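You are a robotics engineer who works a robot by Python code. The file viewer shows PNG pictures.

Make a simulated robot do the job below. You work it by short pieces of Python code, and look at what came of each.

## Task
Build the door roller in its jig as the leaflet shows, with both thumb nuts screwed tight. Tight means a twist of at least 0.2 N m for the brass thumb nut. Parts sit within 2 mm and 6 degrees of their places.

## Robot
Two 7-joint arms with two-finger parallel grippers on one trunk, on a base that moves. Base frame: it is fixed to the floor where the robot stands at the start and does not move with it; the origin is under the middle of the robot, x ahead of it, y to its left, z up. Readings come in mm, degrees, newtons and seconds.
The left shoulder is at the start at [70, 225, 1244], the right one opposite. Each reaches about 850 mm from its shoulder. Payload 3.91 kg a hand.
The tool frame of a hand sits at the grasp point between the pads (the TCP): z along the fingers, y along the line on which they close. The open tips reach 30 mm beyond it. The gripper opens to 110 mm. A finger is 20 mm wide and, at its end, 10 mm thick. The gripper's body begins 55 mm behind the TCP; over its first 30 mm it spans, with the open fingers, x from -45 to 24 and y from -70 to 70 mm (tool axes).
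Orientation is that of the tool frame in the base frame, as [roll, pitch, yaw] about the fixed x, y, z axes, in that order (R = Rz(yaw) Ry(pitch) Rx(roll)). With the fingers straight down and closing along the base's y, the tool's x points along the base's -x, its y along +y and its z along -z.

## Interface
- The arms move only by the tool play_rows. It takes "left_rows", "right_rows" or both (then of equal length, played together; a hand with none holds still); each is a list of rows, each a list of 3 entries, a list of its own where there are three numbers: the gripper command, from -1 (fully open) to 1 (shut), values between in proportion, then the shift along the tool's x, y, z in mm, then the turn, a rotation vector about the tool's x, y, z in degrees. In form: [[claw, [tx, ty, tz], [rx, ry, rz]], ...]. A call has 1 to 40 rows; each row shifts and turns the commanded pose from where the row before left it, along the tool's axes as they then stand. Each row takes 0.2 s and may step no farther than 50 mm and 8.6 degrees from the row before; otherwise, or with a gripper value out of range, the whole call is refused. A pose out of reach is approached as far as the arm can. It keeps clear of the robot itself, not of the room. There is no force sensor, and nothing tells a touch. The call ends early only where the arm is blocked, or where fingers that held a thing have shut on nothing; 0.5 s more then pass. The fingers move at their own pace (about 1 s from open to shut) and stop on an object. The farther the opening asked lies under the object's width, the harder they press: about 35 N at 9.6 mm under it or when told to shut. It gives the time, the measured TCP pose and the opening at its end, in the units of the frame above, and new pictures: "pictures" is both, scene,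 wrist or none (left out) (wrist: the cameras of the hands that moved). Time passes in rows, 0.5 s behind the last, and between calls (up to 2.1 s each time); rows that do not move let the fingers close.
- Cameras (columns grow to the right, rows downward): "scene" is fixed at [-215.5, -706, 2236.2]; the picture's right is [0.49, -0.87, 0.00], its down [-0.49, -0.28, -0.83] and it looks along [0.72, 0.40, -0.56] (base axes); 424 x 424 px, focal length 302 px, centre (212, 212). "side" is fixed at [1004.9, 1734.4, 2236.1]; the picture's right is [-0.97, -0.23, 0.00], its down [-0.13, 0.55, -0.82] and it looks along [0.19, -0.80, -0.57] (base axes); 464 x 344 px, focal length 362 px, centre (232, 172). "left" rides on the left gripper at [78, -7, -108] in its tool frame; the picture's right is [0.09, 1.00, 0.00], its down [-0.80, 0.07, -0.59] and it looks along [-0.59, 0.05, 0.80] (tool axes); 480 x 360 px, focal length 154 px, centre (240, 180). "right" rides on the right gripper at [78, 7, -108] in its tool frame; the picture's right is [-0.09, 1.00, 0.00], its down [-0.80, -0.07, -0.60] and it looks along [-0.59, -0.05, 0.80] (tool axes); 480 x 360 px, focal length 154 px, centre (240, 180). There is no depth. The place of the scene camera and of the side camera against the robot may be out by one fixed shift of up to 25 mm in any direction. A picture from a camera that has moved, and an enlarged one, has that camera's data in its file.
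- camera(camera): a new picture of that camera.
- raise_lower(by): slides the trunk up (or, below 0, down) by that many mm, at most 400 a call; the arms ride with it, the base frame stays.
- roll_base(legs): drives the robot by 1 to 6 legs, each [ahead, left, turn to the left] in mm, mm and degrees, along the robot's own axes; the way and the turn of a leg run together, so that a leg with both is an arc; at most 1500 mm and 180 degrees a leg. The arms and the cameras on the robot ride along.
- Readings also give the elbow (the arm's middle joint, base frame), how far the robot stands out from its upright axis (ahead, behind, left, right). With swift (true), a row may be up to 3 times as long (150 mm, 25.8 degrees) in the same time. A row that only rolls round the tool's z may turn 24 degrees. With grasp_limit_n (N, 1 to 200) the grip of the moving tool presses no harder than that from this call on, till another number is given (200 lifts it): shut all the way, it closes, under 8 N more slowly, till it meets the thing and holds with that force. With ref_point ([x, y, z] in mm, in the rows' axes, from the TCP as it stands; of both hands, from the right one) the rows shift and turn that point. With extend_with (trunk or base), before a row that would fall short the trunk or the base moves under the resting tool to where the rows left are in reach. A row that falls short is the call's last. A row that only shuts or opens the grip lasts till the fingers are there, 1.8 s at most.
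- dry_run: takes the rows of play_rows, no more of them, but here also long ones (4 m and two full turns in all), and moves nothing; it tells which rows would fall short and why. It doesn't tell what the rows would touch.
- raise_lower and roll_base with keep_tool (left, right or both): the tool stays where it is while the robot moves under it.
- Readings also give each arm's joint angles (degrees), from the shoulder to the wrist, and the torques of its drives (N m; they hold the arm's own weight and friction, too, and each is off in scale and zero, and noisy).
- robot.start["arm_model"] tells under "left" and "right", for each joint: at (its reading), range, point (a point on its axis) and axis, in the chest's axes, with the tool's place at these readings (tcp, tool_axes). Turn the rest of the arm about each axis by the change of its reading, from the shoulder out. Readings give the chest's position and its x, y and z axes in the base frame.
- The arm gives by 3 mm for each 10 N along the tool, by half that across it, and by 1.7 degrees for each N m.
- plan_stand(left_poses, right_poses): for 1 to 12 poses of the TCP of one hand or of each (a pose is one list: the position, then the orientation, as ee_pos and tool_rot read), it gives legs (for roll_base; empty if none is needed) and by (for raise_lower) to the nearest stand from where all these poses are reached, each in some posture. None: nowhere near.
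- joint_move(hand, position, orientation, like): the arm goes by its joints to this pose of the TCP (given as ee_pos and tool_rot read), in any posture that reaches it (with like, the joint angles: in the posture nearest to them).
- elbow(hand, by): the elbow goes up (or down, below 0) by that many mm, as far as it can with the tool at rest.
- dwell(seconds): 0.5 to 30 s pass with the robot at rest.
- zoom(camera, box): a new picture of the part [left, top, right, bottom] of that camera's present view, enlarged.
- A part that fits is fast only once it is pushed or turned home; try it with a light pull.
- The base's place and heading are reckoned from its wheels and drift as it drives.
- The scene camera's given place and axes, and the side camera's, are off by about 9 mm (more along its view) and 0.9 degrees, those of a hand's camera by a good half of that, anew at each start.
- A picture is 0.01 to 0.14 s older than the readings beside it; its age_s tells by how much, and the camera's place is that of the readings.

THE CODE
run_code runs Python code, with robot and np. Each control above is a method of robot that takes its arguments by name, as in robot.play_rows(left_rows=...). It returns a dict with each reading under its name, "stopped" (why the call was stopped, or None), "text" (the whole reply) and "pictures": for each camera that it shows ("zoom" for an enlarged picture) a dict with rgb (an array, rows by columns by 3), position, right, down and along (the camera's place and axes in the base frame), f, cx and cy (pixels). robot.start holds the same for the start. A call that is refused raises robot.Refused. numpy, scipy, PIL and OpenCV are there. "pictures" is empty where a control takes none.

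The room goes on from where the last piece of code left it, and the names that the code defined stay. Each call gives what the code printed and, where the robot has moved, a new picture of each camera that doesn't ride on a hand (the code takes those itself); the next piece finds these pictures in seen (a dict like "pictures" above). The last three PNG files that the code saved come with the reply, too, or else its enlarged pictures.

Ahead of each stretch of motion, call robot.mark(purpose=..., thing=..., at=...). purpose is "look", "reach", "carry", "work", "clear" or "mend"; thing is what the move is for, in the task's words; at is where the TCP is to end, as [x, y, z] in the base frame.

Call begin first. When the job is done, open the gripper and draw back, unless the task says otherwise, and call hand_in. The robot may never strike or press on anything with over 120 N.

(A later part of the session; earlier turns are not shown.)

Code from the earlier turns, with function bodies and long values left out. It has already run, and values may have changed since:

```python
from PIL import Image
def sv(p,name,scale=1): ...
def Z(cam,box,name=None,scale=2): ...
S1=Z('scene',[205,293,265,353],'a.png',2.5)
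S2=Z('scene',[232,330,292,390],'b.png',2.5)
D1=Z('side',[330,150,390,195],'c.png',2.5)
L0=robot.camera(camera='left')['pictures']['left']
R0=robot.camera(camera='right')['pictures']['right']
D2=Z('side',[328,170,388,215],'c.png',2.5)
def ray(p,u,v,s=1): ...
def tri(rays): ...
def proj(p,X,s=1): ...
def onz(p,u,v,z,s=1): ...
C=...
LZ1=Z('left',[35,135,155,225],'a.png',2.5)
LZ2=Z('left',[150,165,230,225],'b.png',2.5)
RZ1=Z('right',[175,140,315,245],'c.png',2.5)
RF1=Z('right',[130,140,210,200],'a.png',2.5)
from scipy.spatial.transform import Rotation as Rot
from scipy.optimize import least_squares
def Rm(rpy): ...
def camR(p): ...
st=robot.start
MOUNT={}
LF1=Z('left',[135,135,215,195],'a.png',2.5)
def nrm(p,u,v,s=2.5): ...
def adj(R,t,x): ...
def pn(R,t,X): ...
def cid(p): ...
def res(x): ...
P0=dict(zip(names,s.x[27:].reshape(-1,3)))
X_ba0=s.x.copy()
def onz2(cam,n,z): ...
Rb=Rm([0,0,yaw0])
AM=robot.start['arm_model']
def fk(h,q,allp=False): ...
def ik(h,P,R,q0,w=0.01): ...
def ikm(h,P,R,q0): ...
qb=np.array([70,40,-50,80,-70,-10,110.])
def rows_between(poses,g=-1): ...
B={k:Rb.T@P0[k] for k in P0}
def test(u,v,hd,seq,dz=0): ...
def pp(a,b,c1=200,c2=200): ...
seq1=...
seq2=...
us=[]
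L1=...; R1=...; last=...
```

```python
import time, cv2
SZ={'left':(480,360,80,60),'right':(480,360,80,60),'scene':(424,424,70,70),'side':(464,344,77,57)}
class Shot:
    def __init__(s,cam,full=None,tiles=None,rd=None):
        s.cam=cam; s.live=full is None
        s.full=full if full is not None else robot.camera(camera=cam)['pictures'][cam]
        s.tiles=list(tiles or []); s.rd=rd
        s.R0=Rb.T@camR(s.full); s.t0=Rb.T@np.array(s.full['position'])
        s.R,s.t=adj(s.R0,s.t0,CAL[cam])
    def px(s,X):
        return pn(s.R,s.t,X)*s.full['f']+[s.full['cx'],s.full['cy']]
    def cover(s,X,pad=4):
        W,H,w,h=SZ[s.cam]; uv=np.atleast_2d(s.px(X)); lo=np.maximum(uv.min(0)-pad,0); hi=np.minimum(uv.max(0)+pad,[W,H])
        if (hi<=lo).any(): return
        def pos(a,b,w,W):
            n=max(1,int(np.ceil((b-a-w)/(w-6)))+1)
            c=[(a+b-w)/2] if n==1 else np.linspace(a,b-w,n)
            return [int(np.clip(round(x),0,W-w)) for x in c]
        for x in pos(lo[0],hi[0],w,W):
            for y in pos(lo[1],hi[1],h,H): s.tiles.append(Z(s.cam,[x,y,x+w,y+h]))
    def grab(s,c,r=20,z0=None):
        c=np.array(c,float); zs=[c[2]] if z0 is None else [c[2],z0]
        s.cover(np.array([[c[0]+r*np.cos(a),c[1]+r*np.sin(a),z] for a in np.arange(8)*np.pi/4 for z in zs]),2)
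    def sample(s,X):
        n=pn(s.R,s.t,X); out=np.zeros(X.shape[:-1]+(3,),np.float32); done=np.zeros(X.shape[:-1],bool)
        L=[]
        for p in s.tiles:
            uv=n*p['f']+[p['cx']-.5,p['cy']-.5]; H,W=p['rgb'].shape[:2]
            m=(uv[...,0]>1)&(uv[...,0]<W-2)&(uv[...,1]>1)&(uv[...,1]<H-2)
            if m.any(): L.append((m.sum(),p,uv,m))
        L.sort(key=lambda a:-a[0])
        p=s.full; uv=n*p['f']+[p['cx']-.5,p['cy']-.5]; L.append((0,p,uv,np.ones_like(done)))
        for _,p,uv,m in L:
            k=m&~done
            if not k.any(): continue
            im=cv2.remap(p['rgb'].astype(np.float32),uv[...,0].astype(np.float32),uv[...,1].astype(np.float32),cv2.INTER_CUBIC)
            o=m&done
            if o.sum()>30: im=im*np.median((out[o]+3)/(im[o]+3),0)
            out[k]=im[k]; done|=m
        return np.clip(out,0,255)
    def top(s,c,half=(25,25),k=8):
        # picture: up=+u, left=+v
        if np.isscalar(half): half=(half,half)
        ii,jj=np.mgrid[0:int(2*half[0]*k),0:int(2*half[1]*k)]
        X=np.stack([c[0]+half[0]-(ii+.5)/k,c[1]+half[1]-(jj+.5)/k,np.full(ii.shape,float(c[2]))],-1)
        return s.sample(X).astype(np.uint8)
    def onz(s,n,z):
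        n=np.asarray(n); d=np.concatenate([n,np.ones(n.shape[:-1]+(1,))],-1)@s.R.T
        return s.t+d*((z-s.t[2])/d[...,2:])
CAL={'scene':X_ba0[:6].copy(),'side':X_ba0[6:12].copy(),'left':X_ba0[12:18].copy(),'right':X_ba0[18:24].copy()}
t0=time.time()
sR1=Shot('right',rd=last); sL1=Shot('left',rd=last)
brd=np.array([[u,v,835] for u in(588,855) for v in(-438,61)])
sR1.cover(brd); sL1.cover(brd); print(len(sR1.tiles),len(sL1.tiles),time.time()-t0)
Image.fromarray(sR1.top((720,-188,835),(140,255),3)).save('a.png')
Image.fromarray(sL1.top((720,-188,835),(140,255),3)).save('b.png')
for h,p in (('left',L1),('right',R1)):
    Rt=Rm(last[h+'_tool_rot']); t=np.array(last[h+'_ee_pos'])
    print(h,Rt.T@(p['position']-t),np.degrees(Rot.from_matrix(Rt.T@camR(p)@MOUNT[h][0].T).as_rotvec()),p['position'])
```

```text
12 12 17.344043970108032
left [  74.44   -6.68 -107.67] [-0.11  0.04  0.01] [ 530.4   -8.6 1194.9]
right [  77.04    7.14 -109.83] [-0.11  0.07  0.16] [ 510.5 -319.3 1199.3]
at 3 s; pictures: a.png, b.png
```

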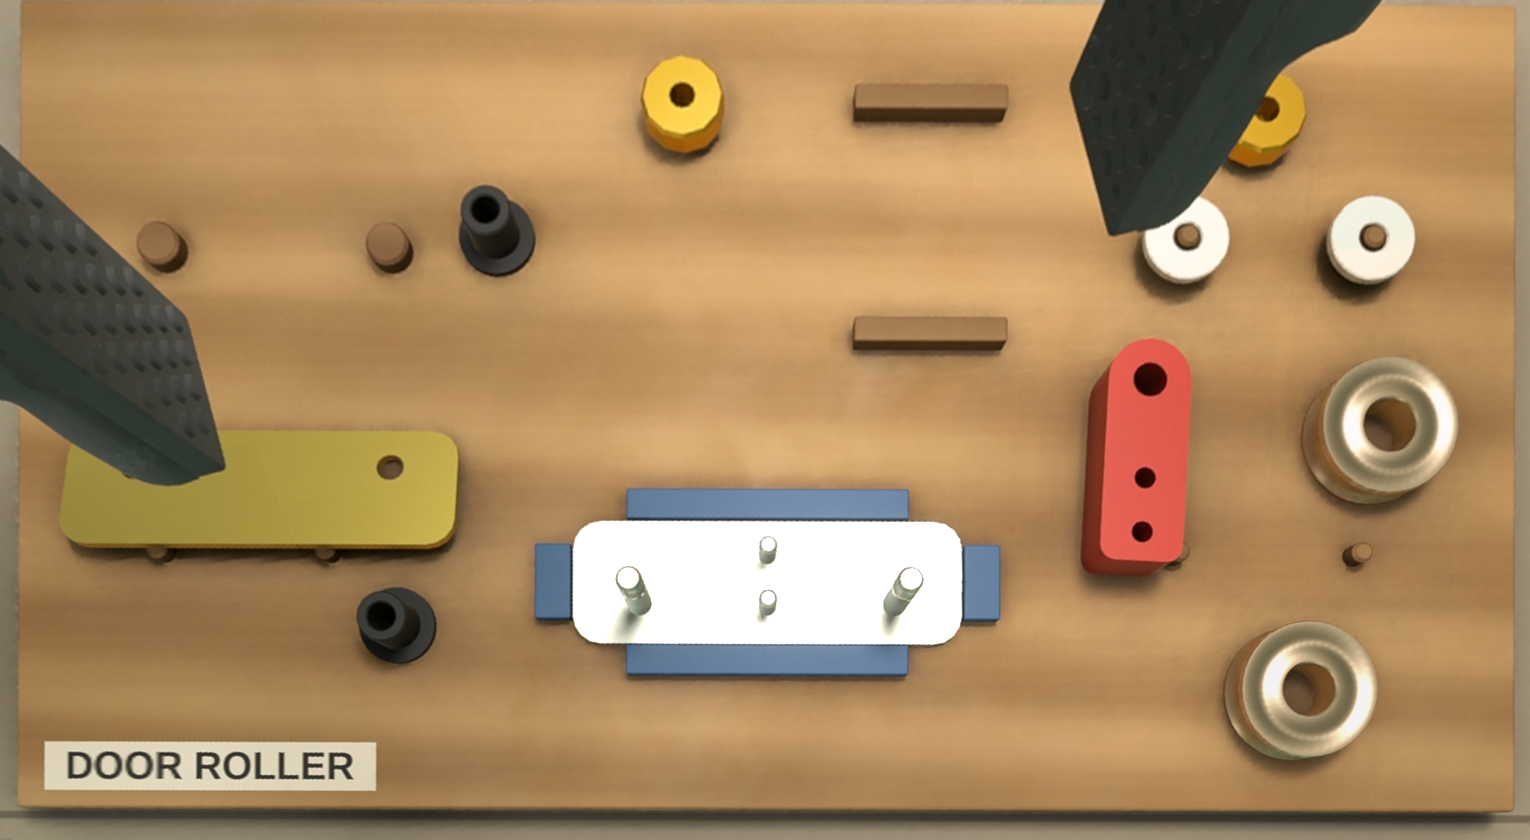

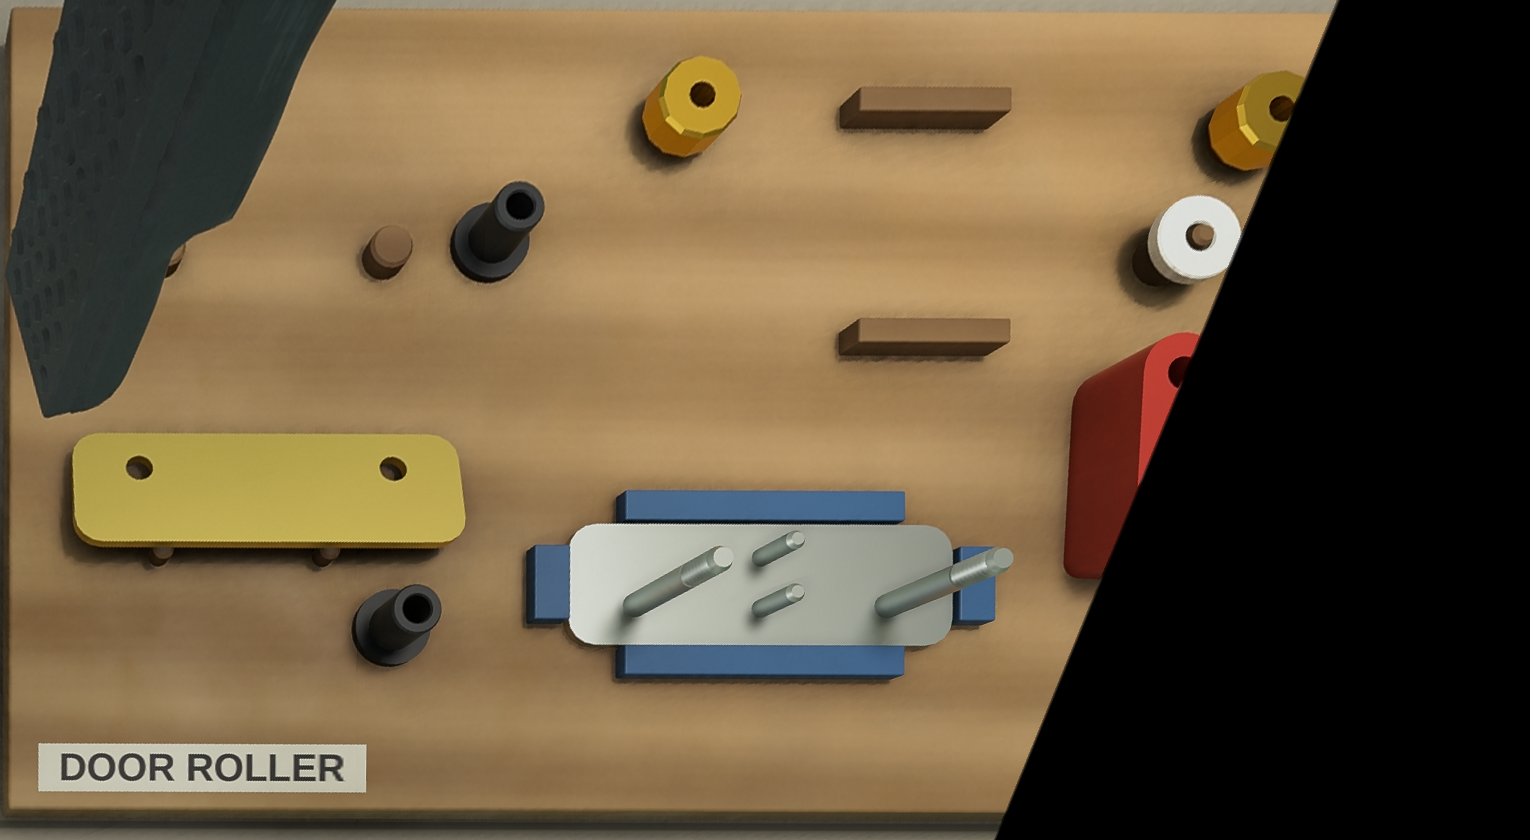

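```python
def tn(s,j,i,c=(720,-188,835),half=(140,255),k=3): return pn(s.R,s.t,[c[0]+half[0]-i/k,c[1]+half[1]-j/k,c[2]])
PR=dict(nutA=(682,94),nutB=(1267,108),wa1=(1188,235),wa2=(1374,236),bushA=(485,208),bushB=(381,615),plR=(390,467),studL=(627,576),studR=(912,577),pinF=(768,544),pinN=(768,597),redbig=(1150,379),redmid=(1145,477),redend=(1142,531),wh1=(1390,423),wh2=(1309,688),lab3=(44,741.5),lab4=(376,742.5),lab1=(376,791),lab2=(44,789),pegB=(388,243),pegA=(158,242),rF1=(627,489),rF2=(909,490),rN1=(627,673),rN2=(908,674),rL1=(535,544),rL2=(535,618),rR1=(1000,545),rR2=(999,619),bF1=(856,84),bF2=(1008,85),bN1=(855,317),bN2=(1007,318),cFR=(1514,8),cNR=(1513,809),cNL=(19,806))
PL=dict(nutA=(702,94),nutB=(1282,108),wa1=(1203,234),bushA=(520,205),bushB=(417,608),plR=(393,468),plL=(139,467),studL=(723,557),studR=(1003,558),pinF=(798,538),pinN=(797,592),lab3=(38,743),lab4=(366,744.5),lab1=(366,793),lab2=(38,791.5),pegB=(391,245),rF1=(627,491),rF2=(905,492),rN1=(626,676),rN2=(904,676),rL1=(535,545),rL2=(535,621),rR1=(995,547),rR2=(995,621),bF1=(861,87),bF2=(1011,88),bN1=(860,319),bN2=(1010,320))
sS0=Shot('scene',full=st['pictures']['scene'],tiles=[S1,S2]); sD0=Shot('side',full=st['pictures']['side'],tiles=[D1,D2])
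sL0=Shot('left',full=L0,tiles=[LZ1,LZ2,LF1],rd=st); sR0=Shot('right',full=R0,tiles=[RZ1,RF1],rd=st)
shots=[sS0,sD0,sL0,sR0,sL1,sR1]
OB=[(cid(p),k,nrm(p,a,b),p['f']) for k in C for p,a,b in C[k]]+[(1,'plL',nrm(D2,506,500),2765)]
OB+=[(4,k,tn(sL1,*v),700) for k,v in PL.items()]+[(5,k,tn(sR1,*v),900) for k,v in PR.items()]
names=sorted({o[1] for o in OB})
X0=np.array([tri([(shots[i].t,(lambda d:d/np.linalg.norm(d))(shots[i].R@np.r_[n,1])) for i,kk,n,f in OB if kk==k])[0] for k in names])
oi=np.array([o[0] for o in OB]);oj=np.array([names.index(o[1]) for o in OB]);on=np.array([o[2] for o in OB]);of=np.array([o[3] for o in OB])
ix=lambda *k:[names.index(a) for a in k]
def res(x):
    X=x[36:].reshape(-1,3); r=[]
    for i,s_ in enumerate(shots):
        m=oi==i; r.append(((pn(*adj(s_.R,s_.t,x[6*i:6*i+6]),X[oj[m]])-on[m])*of[m,None]/.5).ravel())
        r+= [x[6*i:6*i+3]/.4,x[6*i+3:6*i+6]/(8 if i<2 else 3)]
    r.append((X[ix('cFR','cNR','cNL'),2]-835)/.1); r.append((X[ix('lab1','lab2','lab3','lab4'),2]-835.3)/.3)
    r.append([(X[ix('cNR'),0]-X[ix('cNL'),0])[0]/.1])
    return np.concatenate(r)
s=least_squares(res,np.r_[np.zeros(36),X0.ravel()],loss='soft_l1')
print(s.cost,len(s.fun),s.x[:36].reshape(6,6))
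for i,s_ in enumerate(shots): s_.R,s_.t=adj(s_.R,s_.t,s.x[6*i:6*i+6])
B=dict(zip(names,s.x[36:].reshape(-1,3)))
for k in B: print(k,B[k])
Image.fromarray(np.vstack([sR1.top((660,-188,838),(40,90),8),sL1.top((660,-188,838),(40,90),8)])).save('a.png')
```

```text
42.55371401062439 318 [[ 0.08 -0.02 -0.11 -0.9  -4.46 -2.03]
 [-0.08 -0.02 -0.09 -0.08 -9.46 -5.57]
 [ 0.07  0.08 -0.1  -0.96  1.03  1.06]
 [-0.18  0.03 -0.1   0.43 -0.25  1.38]
 [ 0.09 -0.11 -0.2  -1.55 -1.49 -0.19]
 [-0.07 -0.03 -0.15  1.93 -2.28  0.6 ]]
bF1 [ 824.53 -215.98  842.59]
bF2 [ 824.59 -265.44  842.34]
bN1 [ 748.73 -215.77  842.64]
bN2 [ 748.69 -265.2   842.41]
bushA [777.97 -98.1  852.57]
bushB [649.68 -65.58 852.46]
cFR [ 855.88 -435.86  834.99]
cNL [589.59  60.39 834.92]
cNR [ 589.58 -435.35  835.  ]
lab1 [595.03 -58.03 835.48]
lab2 [595.2   51.43 835.57]
lab3 [611.05  51.62 835.51]
lab4 [611.09 -57.99 835.39]
nutA [ 817.41 -159.7   847.84]
nutB [ 813.43 -346.85  848.06]
pegA [773.56  11.42 840.77]
pegB [773.7  -63.29 840.45]
pinF [ 672.76 -187.46  851.52]
pinN [ 655.86 -187.44  851.35]
plL [700.35  19.48 840.99]
plR [700.51 -64.16 840.44]
rF1 [ 693.59 -141.53  839.91]
rF2 [ 693.76 -233.88  839.31]
rL1 [ 675.7  -111.39  839.6 ]
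rL2 [ 651.22 -111.53  839.61]
rN1 [ 633.27 -141.65  839.58]
rN2 [ 633.26 -233.64  839.44]
rR1 [ 675.77 -263.76  839.29]
rR2 [ 651.31 -263.36  839.77]
redbig [ 723.7  -307.01  854.97]
redend [ 675.94 -304.58  855.05]
redmid [ 692.88 -305.43  855.06]
studL [ 657.1  -145.54  873.3 ]
studR [ 657.08 -229.62  873.16]
wa1 [ 772.96 -321.81  847.65]
wa2 [ 772.79 -381.47  847.69]
wh1 [ 712.35 -385.98  848.72]
wh2 [ 627.76 -360.35  848.55]
at 3 s; pictures: a.png
```

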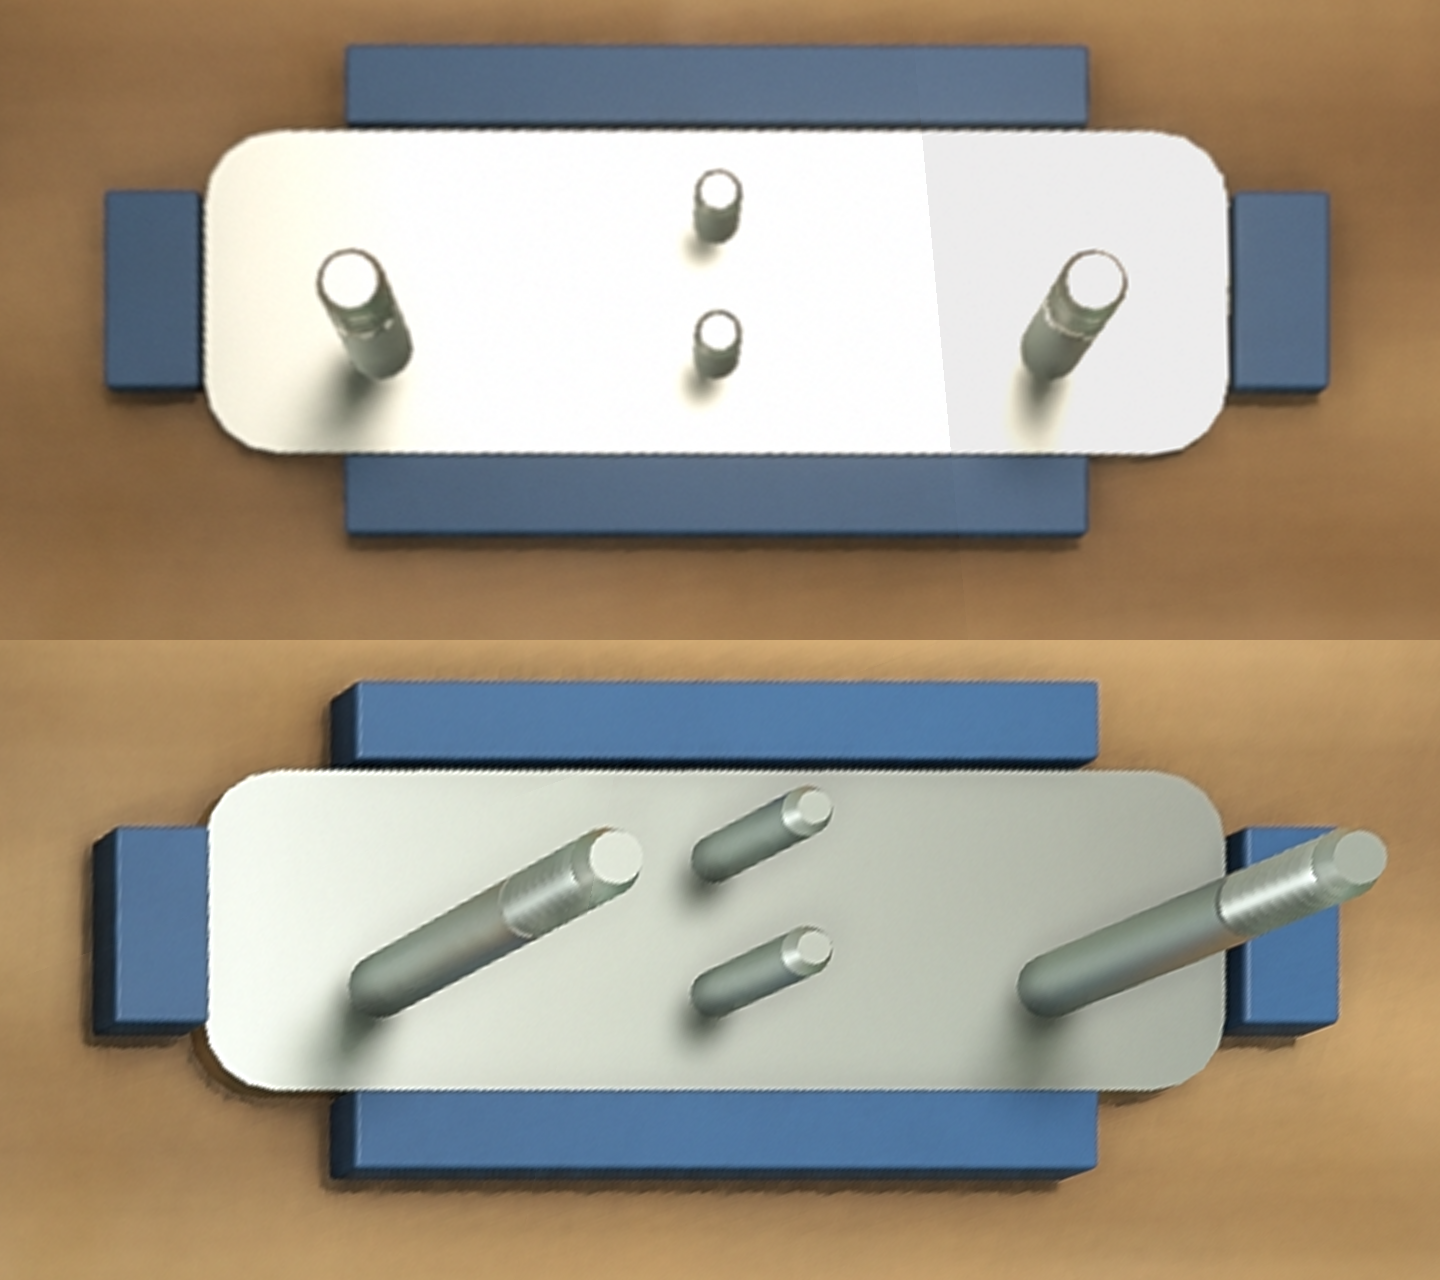

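```python
sD1=Shot('side'); sD1.R,sD1.t=sD0.R,sD0.t
sS1=Shot('scene'); sS1.R,sS1.t=sS0.R,sS0.t
def view(s,c,half=(25,25),k=10):
    # upright view toward c, scale k px/mm at c
    c=np.array(c,float); a=c-s.t; a/=np.linalg.norm(a); r=np.cross(a,[0,0,1.]); r/=np.linalg.norm(r); d=np.cross(a,r)
    if np.isscalar(half): half=(half,half)
    ii,jj=np.mgrid[0:int(2*half[0]*k),0:int(2*half[1]*k)]
    X=c+((jj+.5)/k-half[1])[...,None]*r+((ii+.5)/k-half[0])[...,None]*d
    return s.sample(X).astype(np.uint8)
def show(name,rows): 
    rr=[np.hstack(r) for r in rows]; W=max(r.shape[1] for r in rr)
    Image.fromarray(np.vstack([np.pad(r,((0,0),(0,W-r.shape[1]),(0,0))) for r in rr])).save(name)
show('a.png',[[s_.top((690,-22,842),(30,75),8)] for s_ in(sR1,sL1,sD0)])
show('b.png',[[view(s_,B[k]-[0,0,5],22,8) for k in('nutA','nutB','wa1','bushB')] for s_ in(sL1,sD0,sL0,sR1)])
show('c.png',[[view(s_,B[k]-[0,0,5],30,8) for k in('wh1','wh2','redmid')] for s_ in(sD0,sL0,sR1)])
```

```text
at 3 s; pictures: a.png, b.png, c.png
```

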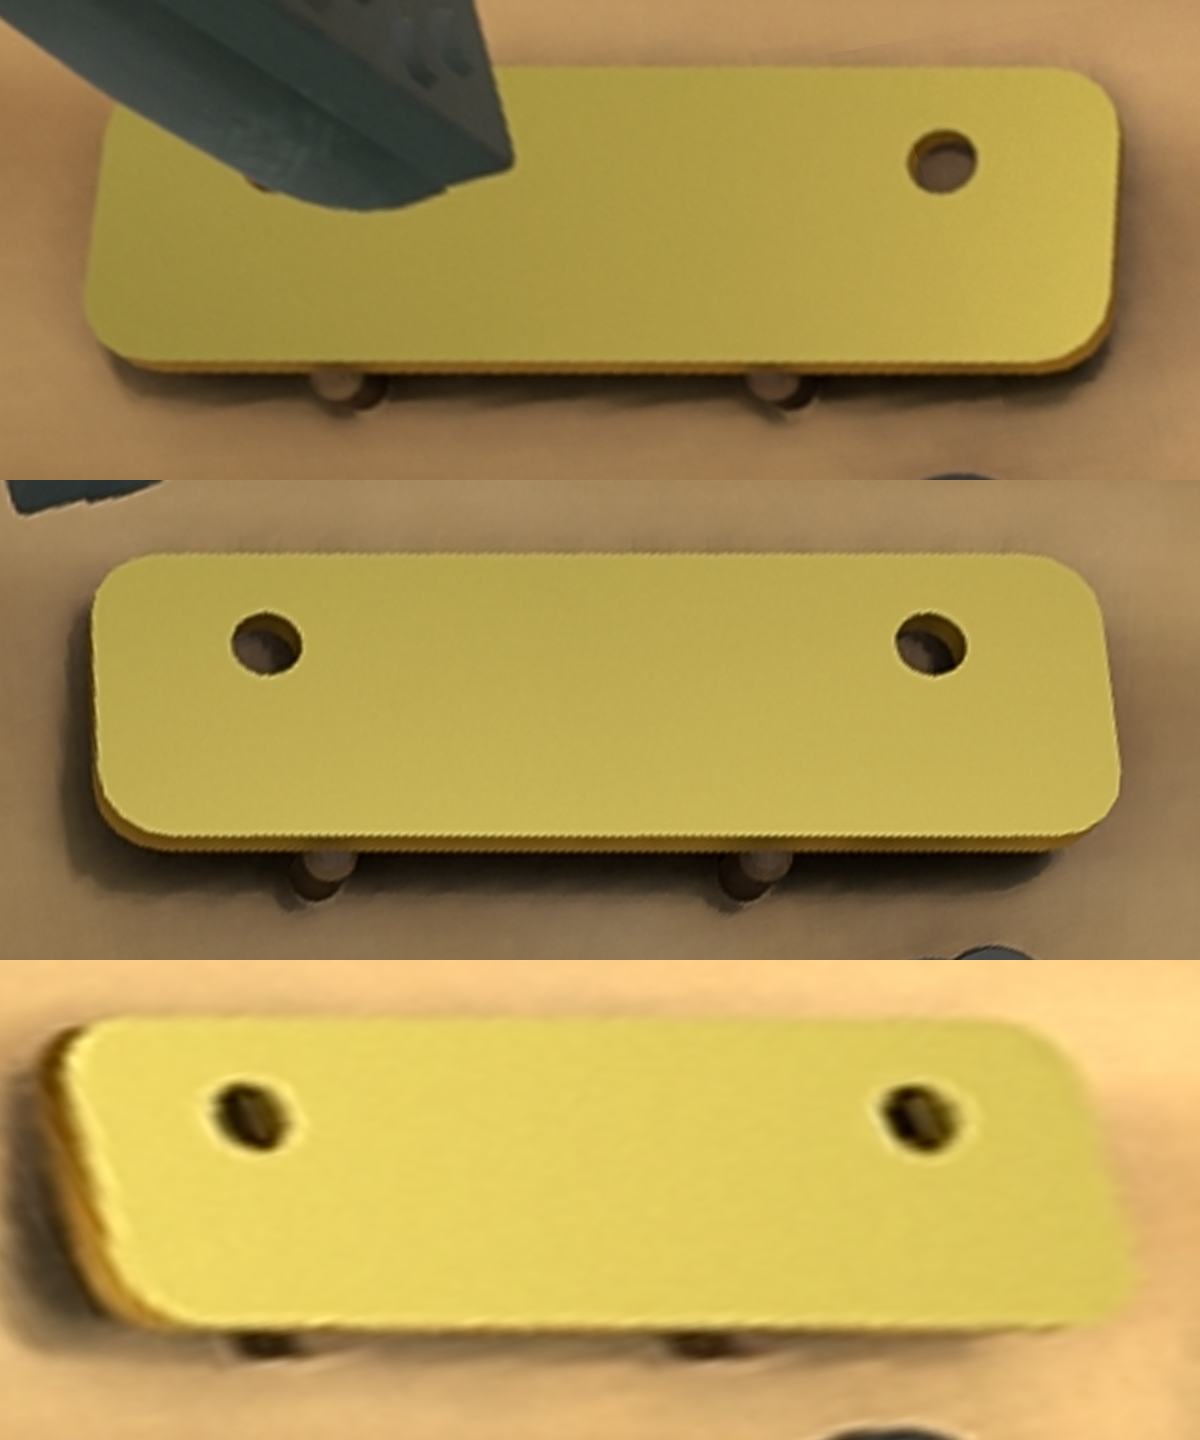

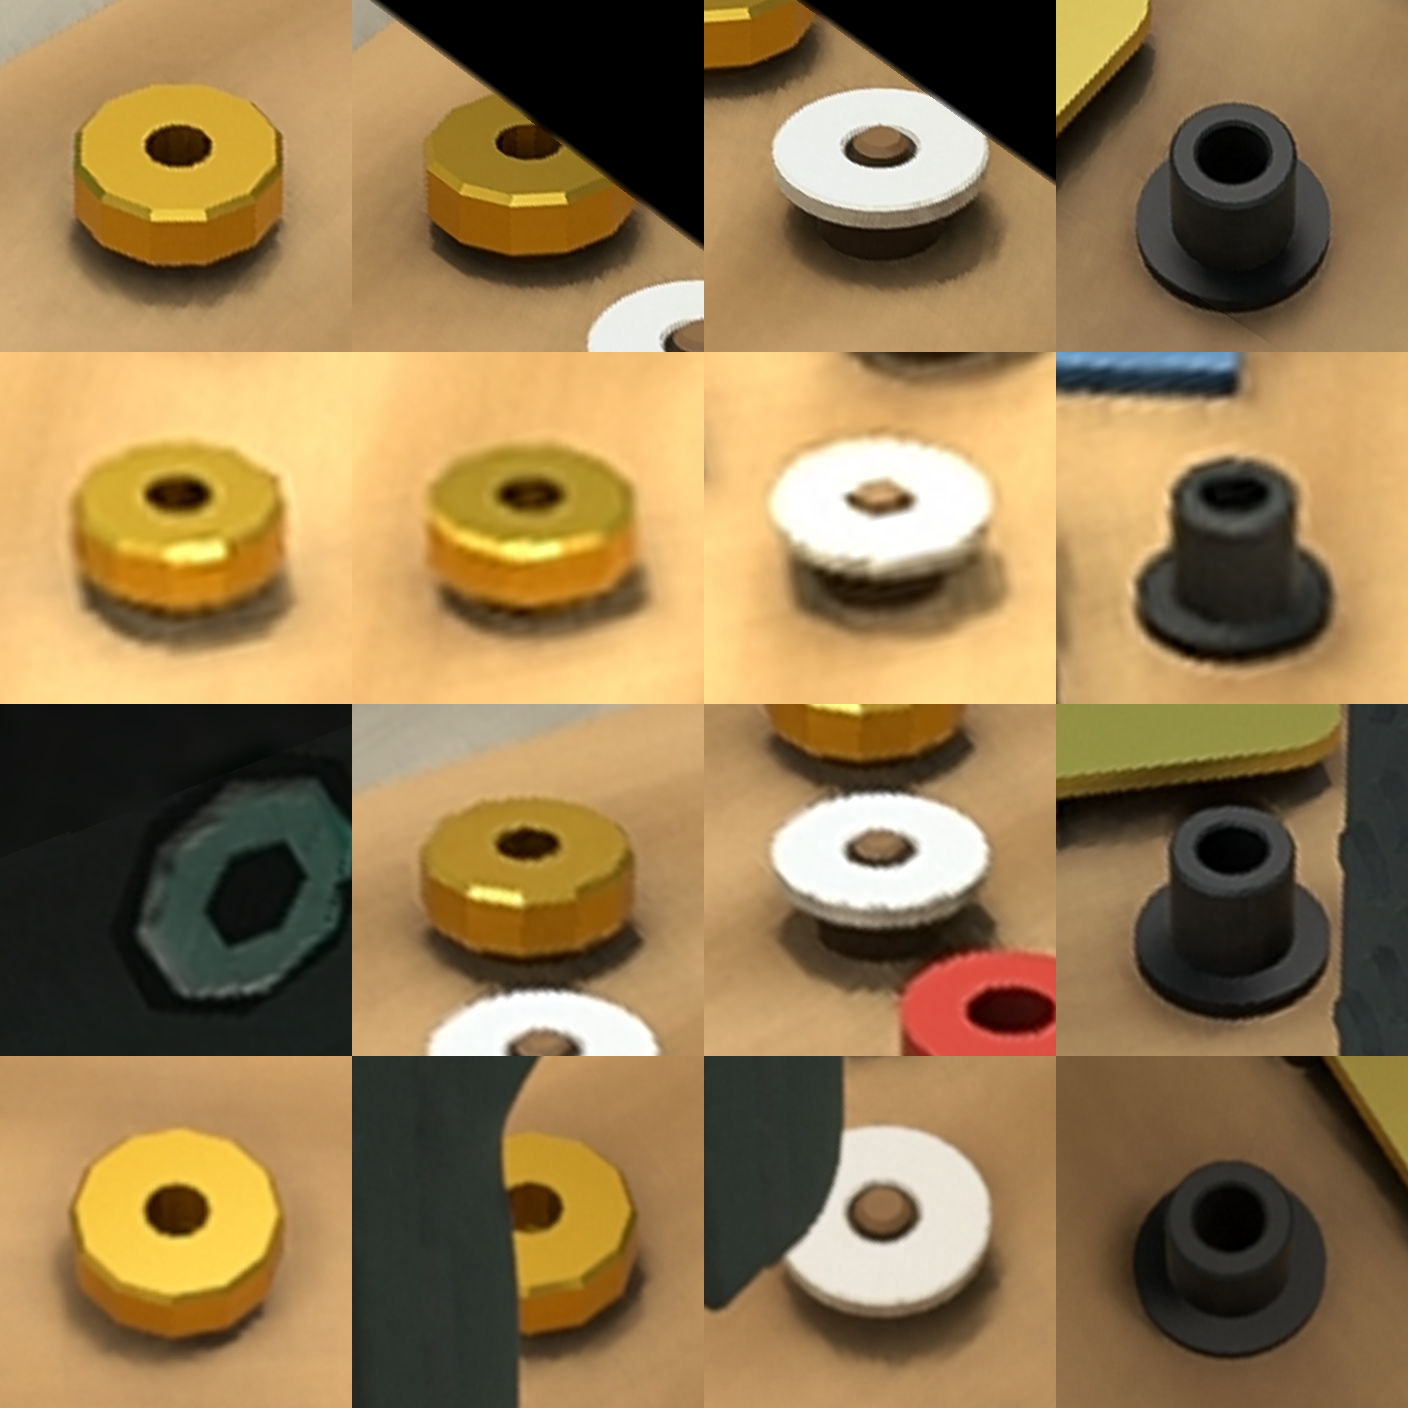

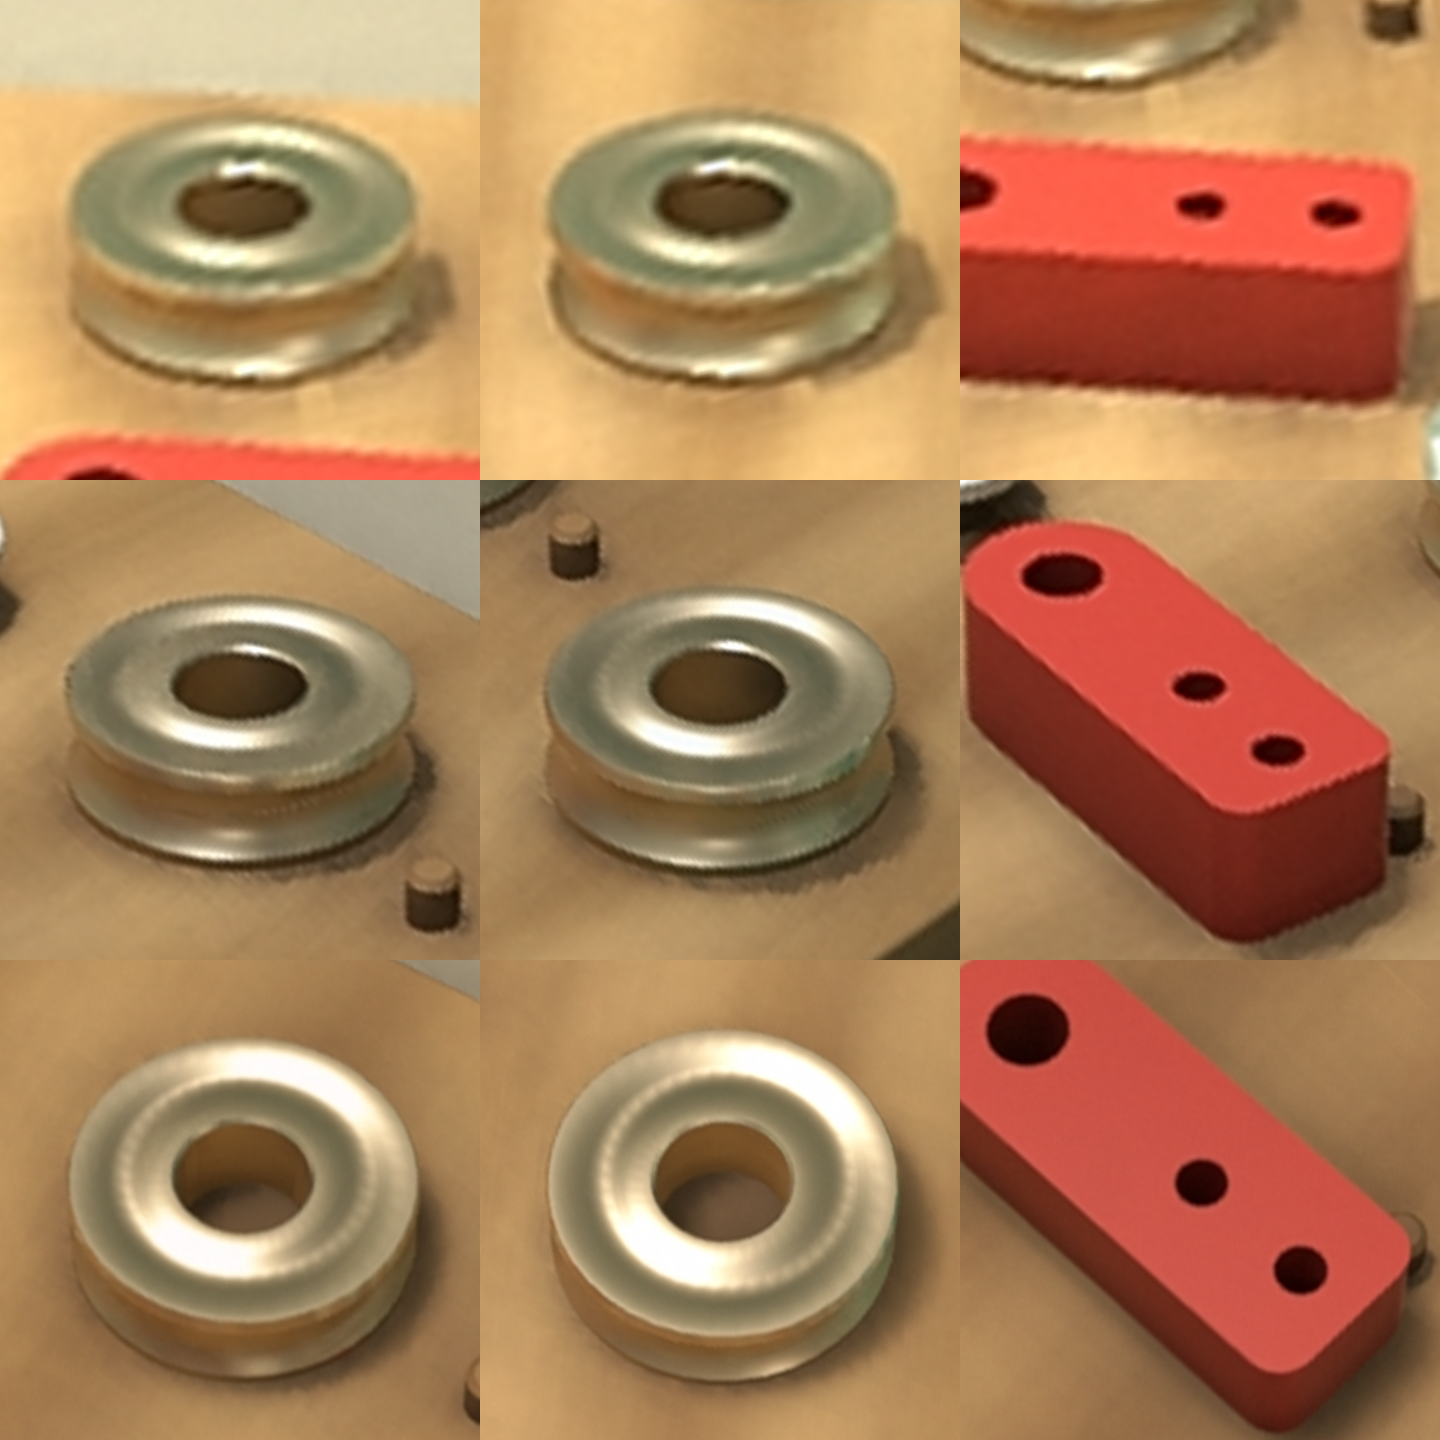

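```python
P={}
def setp(k,v): P[k+'.x'],P[k+'.y'],P[k+'.z']=map(float,v)
def gp(k,Q=None):
    Q=P if Q is None else Q
    return np.array([Q[k+'.x'],Q[k+'.y'],Q[k+'.z']])
def gR(k,Q=None):
    Q=P if Q is None else Q
    a,b,c=Q.get(k+'.a',0),Q.get(k+'.b',0),Q.get(k+'.c',0)
    if not(a or b or c): return np.eye(3)
    return Rot.from_rotvec(np.radians([a,b,0])).as_matrix()@Rm([0,0,c])
def val(Q,v): return Q[v] if isinstance(v,str) else (v(Q) if callable(v) else v)
# primitive: (object, offset xyz, shape, mode); shapes ('c',r) ('r',hx,hy,r) ('n',apothem)
def geo(pr,Q):
    k,off,sh,mode=pr; R=gR(k,Q)
    return gp(k,Q)+R@np.array([val(Q,v) for v in off]),R,(sh[0],)+tuple(val(Q,v) for v in sh[1:])
def sdf(sh,p):
    if sh[0]=='c': return np.linalg.norm(p,axis=-1)-sh[1]
    if sh[0]=='r':
        q=np.abs(p)-[sh[1]-sh[3],sh[2]-sh[3]]; return np.linalg.norm(np.maximum(q,0),axis=-1)+np.minimum(q.max(-1),0)-sh[3]
    if sh[0]=='h':
        q=np.abs(p)-[sh[1],sh[2]]; rr=np.where(p[...,0]>0,sh[2],sh[3]); q=q+rr[...,None]; return np.linalg.norm(np.maximum(q,0),axis=-1)+np.minimum(q.max(-1),0)-rr
    if sh[0]=='n':
        a=np.arange(12)*np.pi/6; return (p@np.array([np.cos(a),np.sin(a)])).max(-1)-sh[1]
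def bnd(sh):
    if sh[0] in 'cn':
        n=int(np.clip(sh[1]*5,24,60)); n=48 if sh[0]=='n' else n; a=(np.arange(n)+.5)*2*np.pi/n; p=sh[1]*np.c_[np.cos(a),np.sin(a)]
    else:
        hx,hy=sh[1:3]; xs=np.linspace(-hx+1,hx-1,int(np.clip(hx,3,25))); ys=np.linspace(-hy+1,hy-1,int(np.clip(hy,3,25)))
        p=np.vstack([np.c_[xs,0*xs+hy],np.c_[xs,0*xs-hy],np.c_[0*ys+hx,ys],np.c_[0*ys-hx,ys]])
    for _ in range(2):
        g=np.c_[sdf(sh,p+[1e-3,0])-sdf(sh,p-[1e-3,0]),sdf(sh,p+[0,1e-3])-sdf(sh,p-[0,1e-3])]; g/=np.linalg.norm(g,axis=1)[:,None]; p=p-g*sdf(sh,p)[:,None]
    return p,g
for k in('bushA','bushB','wh1','wh2','wa1','wa2','nutA','nutB','pegA','pegB'): setp(k,B[k])
P['wa1.z']=P['wa2.z']=847.3
setp('jig',[663.5,-187.6,839.6]);setp('base',[663.5,-187.55,839.6]);setp('lab',[603.1,-3.25,835.5]);setp('barF',[821.1,-240.65,842.5]);setp('barN',[745.2,-240.55,842.5]);setp('board',[722.7,-187.6,835])
setp('red',B['redend']);P['red.c']=-2.9;setp('pl',[700.4,-22.3,840.7]);P['pl.c']=180.;P['pl.b']=12.;P['pl.a']=0.;P['base.c']=0.;P['nutA.c']=12.;P['nutB.c']=5.
P.update(rl_o=25.2,rl_hx=5.,rl_hy=46.1,re_o=70.3,re_hx=12.25,re_hy=5.8,b_hx=19.8,b_hy=63.7,b_r=9.5,st_x=-6.4,st_y=42.,st_z=33.6,st_r=3.1,pin_n=-7.65,pin_d=16.9,pin_z=11.8,pin_r=1.9,lab_hx=7.97,lab_hy=54.75,bar_hx=3.5,bar_hy=24.75,peg_r=6.8,bd_hx=133.1,bd_hy=248.,
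 bu_h=4.6,bu_r=7.9,bu_f=12.1,bu_fz=-15.,wh_h=8.6,wh_r=21.7,wh_z=-.5,wa_r=13.4,wa_h=4.4,nu_h=4.05,nu_a=12.2,rd_h=3.25,rd_H=5.1,rd_b=47.8,rd_c=25.8,rd_hx=34.6,rd_hy=13.,rd_r=5.,pl_h=4.4,pl_o=6.4,pl_hx=18.5,pl_hy=63.7,pl_r=9.5)
neg=lambda k:(lambda Q:-Q[k])
PRIM={'jig':[((o,0,0),('r','rl_hx','rl_hy',0),'out') for o in('rl_o',neg('rl_o'))]+[((0,o,0),('r','re_hx','re_hy',0),'out') for o in('re_o',neg('re_o'))],
'base':[((0,0,0),('r','b_hx','b_hy','b_r'),'all')]+[(('st_x',o,'st_z'),('c','st_r'),'all') for o in('st_y',neg('st_y'))]+[((o,0,'pin_z'),('c','pin_r'),'all') for o in('pin_n',lambda Q:Q['pin_n']+Q['pin_d'])]+[(('st_x',o,0),('c','st_R'),'near') for o in('st_y',neg('st_y'))]+[((o,0,0),('c','pin_R'),'near') for o in('pin_n',lambda Q:Q['pin_n']+Q['pin_d'])],
'lab':[((0,0,0),('r','lab_hx','lab_hy',0),'all')],'board':[((0,0,0),('r','bd_hx','bd_hy',0),'far')],
'bar':[((0,0,0),('r','bar_hx','bar_hy',0),'far')],'peg':[((0,0,0),('c','peg_r'),'far')],
'bush':[((0,0,0),('c','bu_h'),'all'),((0,0,-.5),('c','bu_r'),'far'),((0,0,'bu_fz'),('c','bu_f'),'far'),((0,0,'bu_bz'),('c','bu_f'),'near')],
'wh':[((0,0,0),('c','wh_h'),'all'),((0,0,'wh_z'),('c','wh_r'),'far')],
'wa':[((0,0,0),('c','wa_h'),'near'),((0,0,0),('c','wa_r'),'far'),((0,0,'wa_bz'),('c','wa_r'),'near')],
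'nut':[((0,0,0),('c','nu_h'),'all'),((0,0,0),('n','nu_a'),'all')],
'red':[((0,0,0),('c','rd_h'),'all'),(('pin_d',0,0),('c','rd_h'),'all'),(('rd_b',0,0),('c','rd_H'),'all'),(('rd_c',0,0),('h','rd_hx','rd_hy','rd_r'),'all')],
'pl':[((0,'st_y',0),('c','pl_h'),'all'),((0,neg('st_y'),0),('c','pl_h'),'all'),(('pl_o',0,0),('r','pl_hx','pl_hy','pl_r'),'all')]}
P.update(st_R=4.,pin_R=2.8,bu_bz=-17.,wa_bz=-2.5)
OCC={'bush':[((0,0),('c',8),-17.5),((0,0),('c',12.2),-17.5,-14.5)],'wh':[((0,0),('c',21.8),-13.7)],'wa':[((0,0),('c',13.5),-3)],'nut':[((0,0),('c',13.2),-10)],'red':[((25.8,0),('h',34.6,13,5),-20)],'pl':[((6.4,0),('r',18.5,63.7,9.5),-3)],
'base':[((-6.4,42),('c',4),0,33.6),((-6.4,-42),('c',4),0,33.6),((-7.65,0),('c',2.8),0,11.8),((9.25,0),('c',2.8),0,11.8)]}
def typ(k): return next(t for t in PRIM if k.startswith(t))
def prims(k): return [(k,)+p for p in PRIM[typ(k)]]
def hidden(s,X,own,objs):
    d=s.t-X; d/=np.linalg.norm(d,axis=1)[:,None]; ts=np.r_[np.arange(2,60,1.),np.arange(60,420,3.)]
    Y=X[:,None]+d[:,None]*ts[None,:,None]; ok=ts[None]<np.linalg.norm(s.t-X,axis=1)[:,None]-15; h=np.zeros(Y.shape[:2],bool)
    for k in objs:
        for o in OCC.get(typ(k),[]):
            L=(Y-gp(k))@gR(k); zt=o[3] if len(o)>3 else 0
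            h|=(sdf(o[1],L[...,:2]-o[0])<(1. if k!=own else -.2))&(L[...,2]>o[2])&(L[...,2]<zt+(.5 if k!=own else -.6))
    for Rt,tt,w in getattr(s,'hands',[]):
        L=(Y-tt)@Rt; ay=np.abs(L[...,1])
        h|=(np.abs(L[...,0])<12)&(ay>w/2-1.)&(ay<w/2+np.where(L[...,2]>5,13,22))&(L[...,2]<31.5)&(L[...,2]>-56)
        h|=(L[...,2]<-52)&(L[...,2]>-260)&(ay<75)&(L[...,0]>-48)&(L[...,0]<27)
    return (h&ok).any(1)
def edges(s,objs,w=1.0,occ=None,thr=5):
    E=[]
    for k in objs:
        for pr in prims(k):
            O,R,sh=geo(pr,P); p,g=bnd(sh); X=O+p@R[:,:2].T; N=g@R[:,:2].T; T=np.cross(R[:,2],N)
            v=s.t-X; dist=np.linalg.norm(v,axis=1); c=(v*N).sum(1)/dist; mode=pr[3]
            m={'all':c<9,'far':c<0.0,'out':c<0.0,'near':c>0.02}[mode]
            if mode=='out': m&=sdf(('r',21.5,66,0),(X-gp('jig'))[:,:2])>0
            m&=((X-s.t)@s.R[:,2]>20)
            if not m.any(): continue
            X,N,T=X[m],N[m],T[m]; m=~hidden(s,X,k,occ or objs)
            if not m.any(): continue
            X,N,T=X[m],N[m],T[m]; n0=pn(s.R,s.t,X); best=np.full(len(X),-1); bm=np.full(len(X),5.)
            for i,t_ in enumerate(s.tiles):
                uv=n0*t_['f']+[t_['cx'],t_['cy']]; H,W=t_['rgb'].shape[:2]; mg=np.minimum(uv,[W,H]-uv).min(1); u=mg>bm; best[u]=i; bm[u]=mg[u]
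            out=[];sg=[]
            for i in set(best)-{-1}:
                t_=s.tiles[i]; u=best==i; f=t_['f']
                tt=(pn(s.R,s.t,X[u]+T[u]*.1)-n0[u])*f*10; tt/=np.linalg.norm(tt,axis=1)[:,None]; nn=np.c_[tt[:,1],-tt[:,0]]
                sc=np.abs((((pn(s.R,s.t,X[u]+N[u]*.1)-n0[u])*f*10)*nn).sum(1)); wp=np.maximum(w*sc,1.5)
                ds=np.arange(-np.ceil(wp.max())-2,np.ceil(wp.max())+2.01,.25)
                uv=(n0[u]*f+[t_['cx']-.5,t_['cy']-.5])[:,None]+nn[:,None]*ds[None,:,None]
                if 'g' not in t_: t_['g']=cv2.GaussianBlur(t_['rgb'].astype(np.float32),(0,0),.7)
                pf=sum(cv2.remap(t_['g'],*[(uv+tt[:,None]*o)[...,a].astype(np.float32) for a in(0,1)],cv2.INTER_CUBIC,borderMode=cv2.BORDER_REPLICATE) for o in(-1.5,0,1.5))/3
                G=np.linalg.norm(pf[:,6:]-pf[:,:-6],axis=-1)/1.5; dd=ds[3:-3]
                for a in range(len(G)):
                    g_=G[a]; pk=[j for j in range(2,len(g_)-2) if g_[j]>=g_[j-1] and g_[j]>g_[j+1] and abs(dd[j])<=wp[a] and g_[j]>thr]
                    if not pk: continue
                    j=max(pk,key=lambda j:g_[j]*np.exp(-.5*(dd[j]/wp[a])**2)); den=g_[j-2]-2*g_[j]+g_[j+2]
                    d_=dd[j]+(np.clip(.25*(g_[j-2]-g_[j+2])/den,-.5,.5) if den<0 else 0)
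                    out.append(n0[u][a]+nn[a]*d_/f); sg.append(np.hypot(.4/sc[a],.06))
            if len(out)>=3: E.append((pr,np.array(out),np.array(sg)))
    return E
def eres(E,R,t,Q):
    r=[]
    for pr,n,sg in E:
        O,Ro,sh=geo(pr,Q); d=np.c_[n,np.ones(len(n))]@R.T@Ro; o=(t-O)@Ro
        r.append(sdf(sh,o[:2]-d[:,:2]*(o[2]/d[:,2:]))/sg)
    return np.concatenate(r) if r else np.zeros(0)
def rob(r): return np.sign(r)*np.sqrt(2*np.log1p(r*r/2))
def overlay(s,c,half,k,E=None,objs=()):
    if np.isscalar(half): half=(half,half)
    im=np.ascontiguousarray(s.top(c,half,k))
    def dots(n,col):
        X=s.onz(n,c[2])
        for x in X:
            if abs(x[0]-c[0])<half[0] and abs(x[1]-c[1])<half[1]: cv2.circle(im,(int(((c[1]+half[1]-x[1])*k-.5)*16),int(((c[0]+half[0]-x[0])*k-.5)*16)),20,col,-1,cv2.LINE_AA,4)
    for o in objs:
        for pr in prims(o):
            O,R,sh=geo(pr,P); dots(pn(s.R,s.t,O+bnd(sh)[0]@R[:,:2].T),(255,0,255))
    for pr,n,sg in (E or []): dots(n,(0,255,0))
    return im
ALL=['jig','base','lab','board','barF','barN','pegA','pegB','bushA','bushB','wh1','wh2','wa1','wa2','nutA','nutB','red','pl']
def handof(s,w):
    Rm_,tm=adj(*MOUNT[s.cam],CAL[s.cam]); Rt=s.R@Rm_.T; return Rt,s.t-Rt@tm,w
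for s_ in(sL0,sR0,sL1,sR1): s_.hands=[handof(s_,110)]
def ba(shs,keys,w,objs=None,pw=(.15,1.0),it=25):
    for s_ in shs: s_.E=edges(s_,objs or getattr(s_,'objs',ALL),w)
    v0=np.array([P.get(k,0.) for k in keys]); ns=len(shs)
    def f(x):
        Q=dict(P); Q.update(zip(keys,v0+x[6*ns:])); r=[x[6*ns:]/3]
        for i,s_ in enumerate(shs):
            xx=x[6*i:6*i+6]; r+=[rob(eres(s_.E,*adj(s_.R,s_.t,xx),Q))*.5,xx[:3]/pw[0],xx[3:]/pw[1]]
        return np.concatenate(r)
    q=least_squares(f,np.zeros(6*ns+len(keys)),max_nfev=it,ftol=1e-5)
    for i,s_ in enumerate(shs): s_.R,s_.t=adj(s_.R,s_.t,q.x[6*i:6*i+6])
    P.update(zip(keys,map(float,v0+q.x[6*ns:]))); return q
sS0.objs=['barF','barN','pegA','pegB','bushA','wh1','wh2','wa1','wa2','nutA','nutB','red']
keys=[k for k in P if k not in('board.z','jig.x','jig.y')]
t0=time.time()
for w in(1.5,.8):
    q=ba(shots,keys,w,it=8); print(q.cost,len(q.fun),time.time()-t0)
print({k:round(v,2) for k,v in P.items()})
Image.fromarray(overlay(sR1,(720,-188,838),(125,235),3.4,sR1.E,ALL)).save('a.png')
Image.fromarray(overlay(sL1,(690,-110,838),(70,160),5,sL1.E,ALL)).save('b.png')
```

```text
422.0819058895694 5766 8.371950387954712
335.09870324203246 5819 16.67637014389038
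{'bushA.x': 777.45, 'bushA.y': -98.12, 'bushA.z': 852.68, 'bushB.x': 649.21, 'bushB.y': -65.77, 'bushB.z': 852.81, 'wh1.x': 712.12, 'wh1.y': -385.75, 'wh1.z': 848.79, 'wh2.x': 627.64, 'wh2.y': -360.19, 'wh2.z': 848.77, 'wa1.x': 772.7, 'wa1.y': -321.74, 'wa1.z': 847.3, 'wa2.x': 772.6, 'wa2.y': -381.32, 'wa2.z': 847.45, 'nutA.x': 816.91, 'nutA.y': -159.67, 'nutA.z': 848.08, 'nutB.x': 813.01, 'nutB.y': -346.52, 'nutB.z': 848.38, 'pegA.x': 773.03, 'pegA.y': 11.42, 'pegA.z': 840.9, 'pegB.x': 773.04, 'pegB.y': -63.25, 'pegB.z': 841.05, 'jig.x': 663.5, 'jig.y': -187.6, 'jig.z': 839.89, 'base.x': 663.45, 'base.y': -187.53, 'base.z': 838.29, 'lab.x': 602.84, 'lab.y': -3.51, 'lab.z': 835.41, 'barF.x': 821.02, 'barF.y': -240.41, 'barF.z': 842.69, 'barN.x': 745.39, 'barN.y': -240.36, 'barN.z': 842.7, 'board.x': 723.14, 'board.y': -187.71, 'board.z': 835.0, 'red.x': 675.83, 'red.y': -304.51, 'red.z': 855.2, 'red.c': -2.87, 'pl.x': 700.16, 'pl.y': -22.55, 'pl.z': 840.44, 'pl.c': 180.01, 'pl.b': 10.58, 'pl.a': -0.0, 'base.c': 0.01, 'nutA.c': 16.41, 'nutB.c': 7.74, 'rl_o': 25.25, 'rl_hx': 5.05, 'rl_hy': 46.13, 're_o': 70.34, 're_hx': 12.13, 're_hy': 5.84, 'b_hx': 20.05, 'b_hy': 63.83, 'b_r': 9.5, 'st_x': -6.99, 'st_y': 41.8, 'st_z': 35.71, 'st_r': 2.97, 'pin_n': -7.99, 'pin_d': 16.89, 'pin_z': 13.8, 'pin_r': 1.96, 'lab_hx': 8.03, 'lab_hy': 54.79, 'bar_hx': 3.61, 'bar_hy': 24.93, 'peg_r': 6.95, 'bd_hx': 133.54, 'bd_hy': 248.15, 'bu_h': 4.47, 'bu_r': 7.96, 'bu_f': 12.36, 'bu_fz': -14.76, 'wh_h': 8.46, 'wh_r': 21.53, 'wh_z': 0.25, 'wa_r': 13.21, 'wa_h': 4.53, 'nu_h': 3.97, 'nu_a': 12.03, 'rd_h': 3.12, 'rd_H': 5.14, 'rd_b': 47.8, 'rd_c': 25.73, 'rd_hx': 34.81, 'rd_hy': 12.97, 'rd_r': 5.26, 'pl_h': 4.32, 'pl_o': 6.86, 'pl_hx': 19.78, 'pl_hy': 63.75, 'pl_r': 9.31, 'st_R': 3.89, 'pin_R': 2.91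, 'bu_bz': -17.51, 'wa_bz': -3.18}
at 3 s; pictures: a.png, b.png
```

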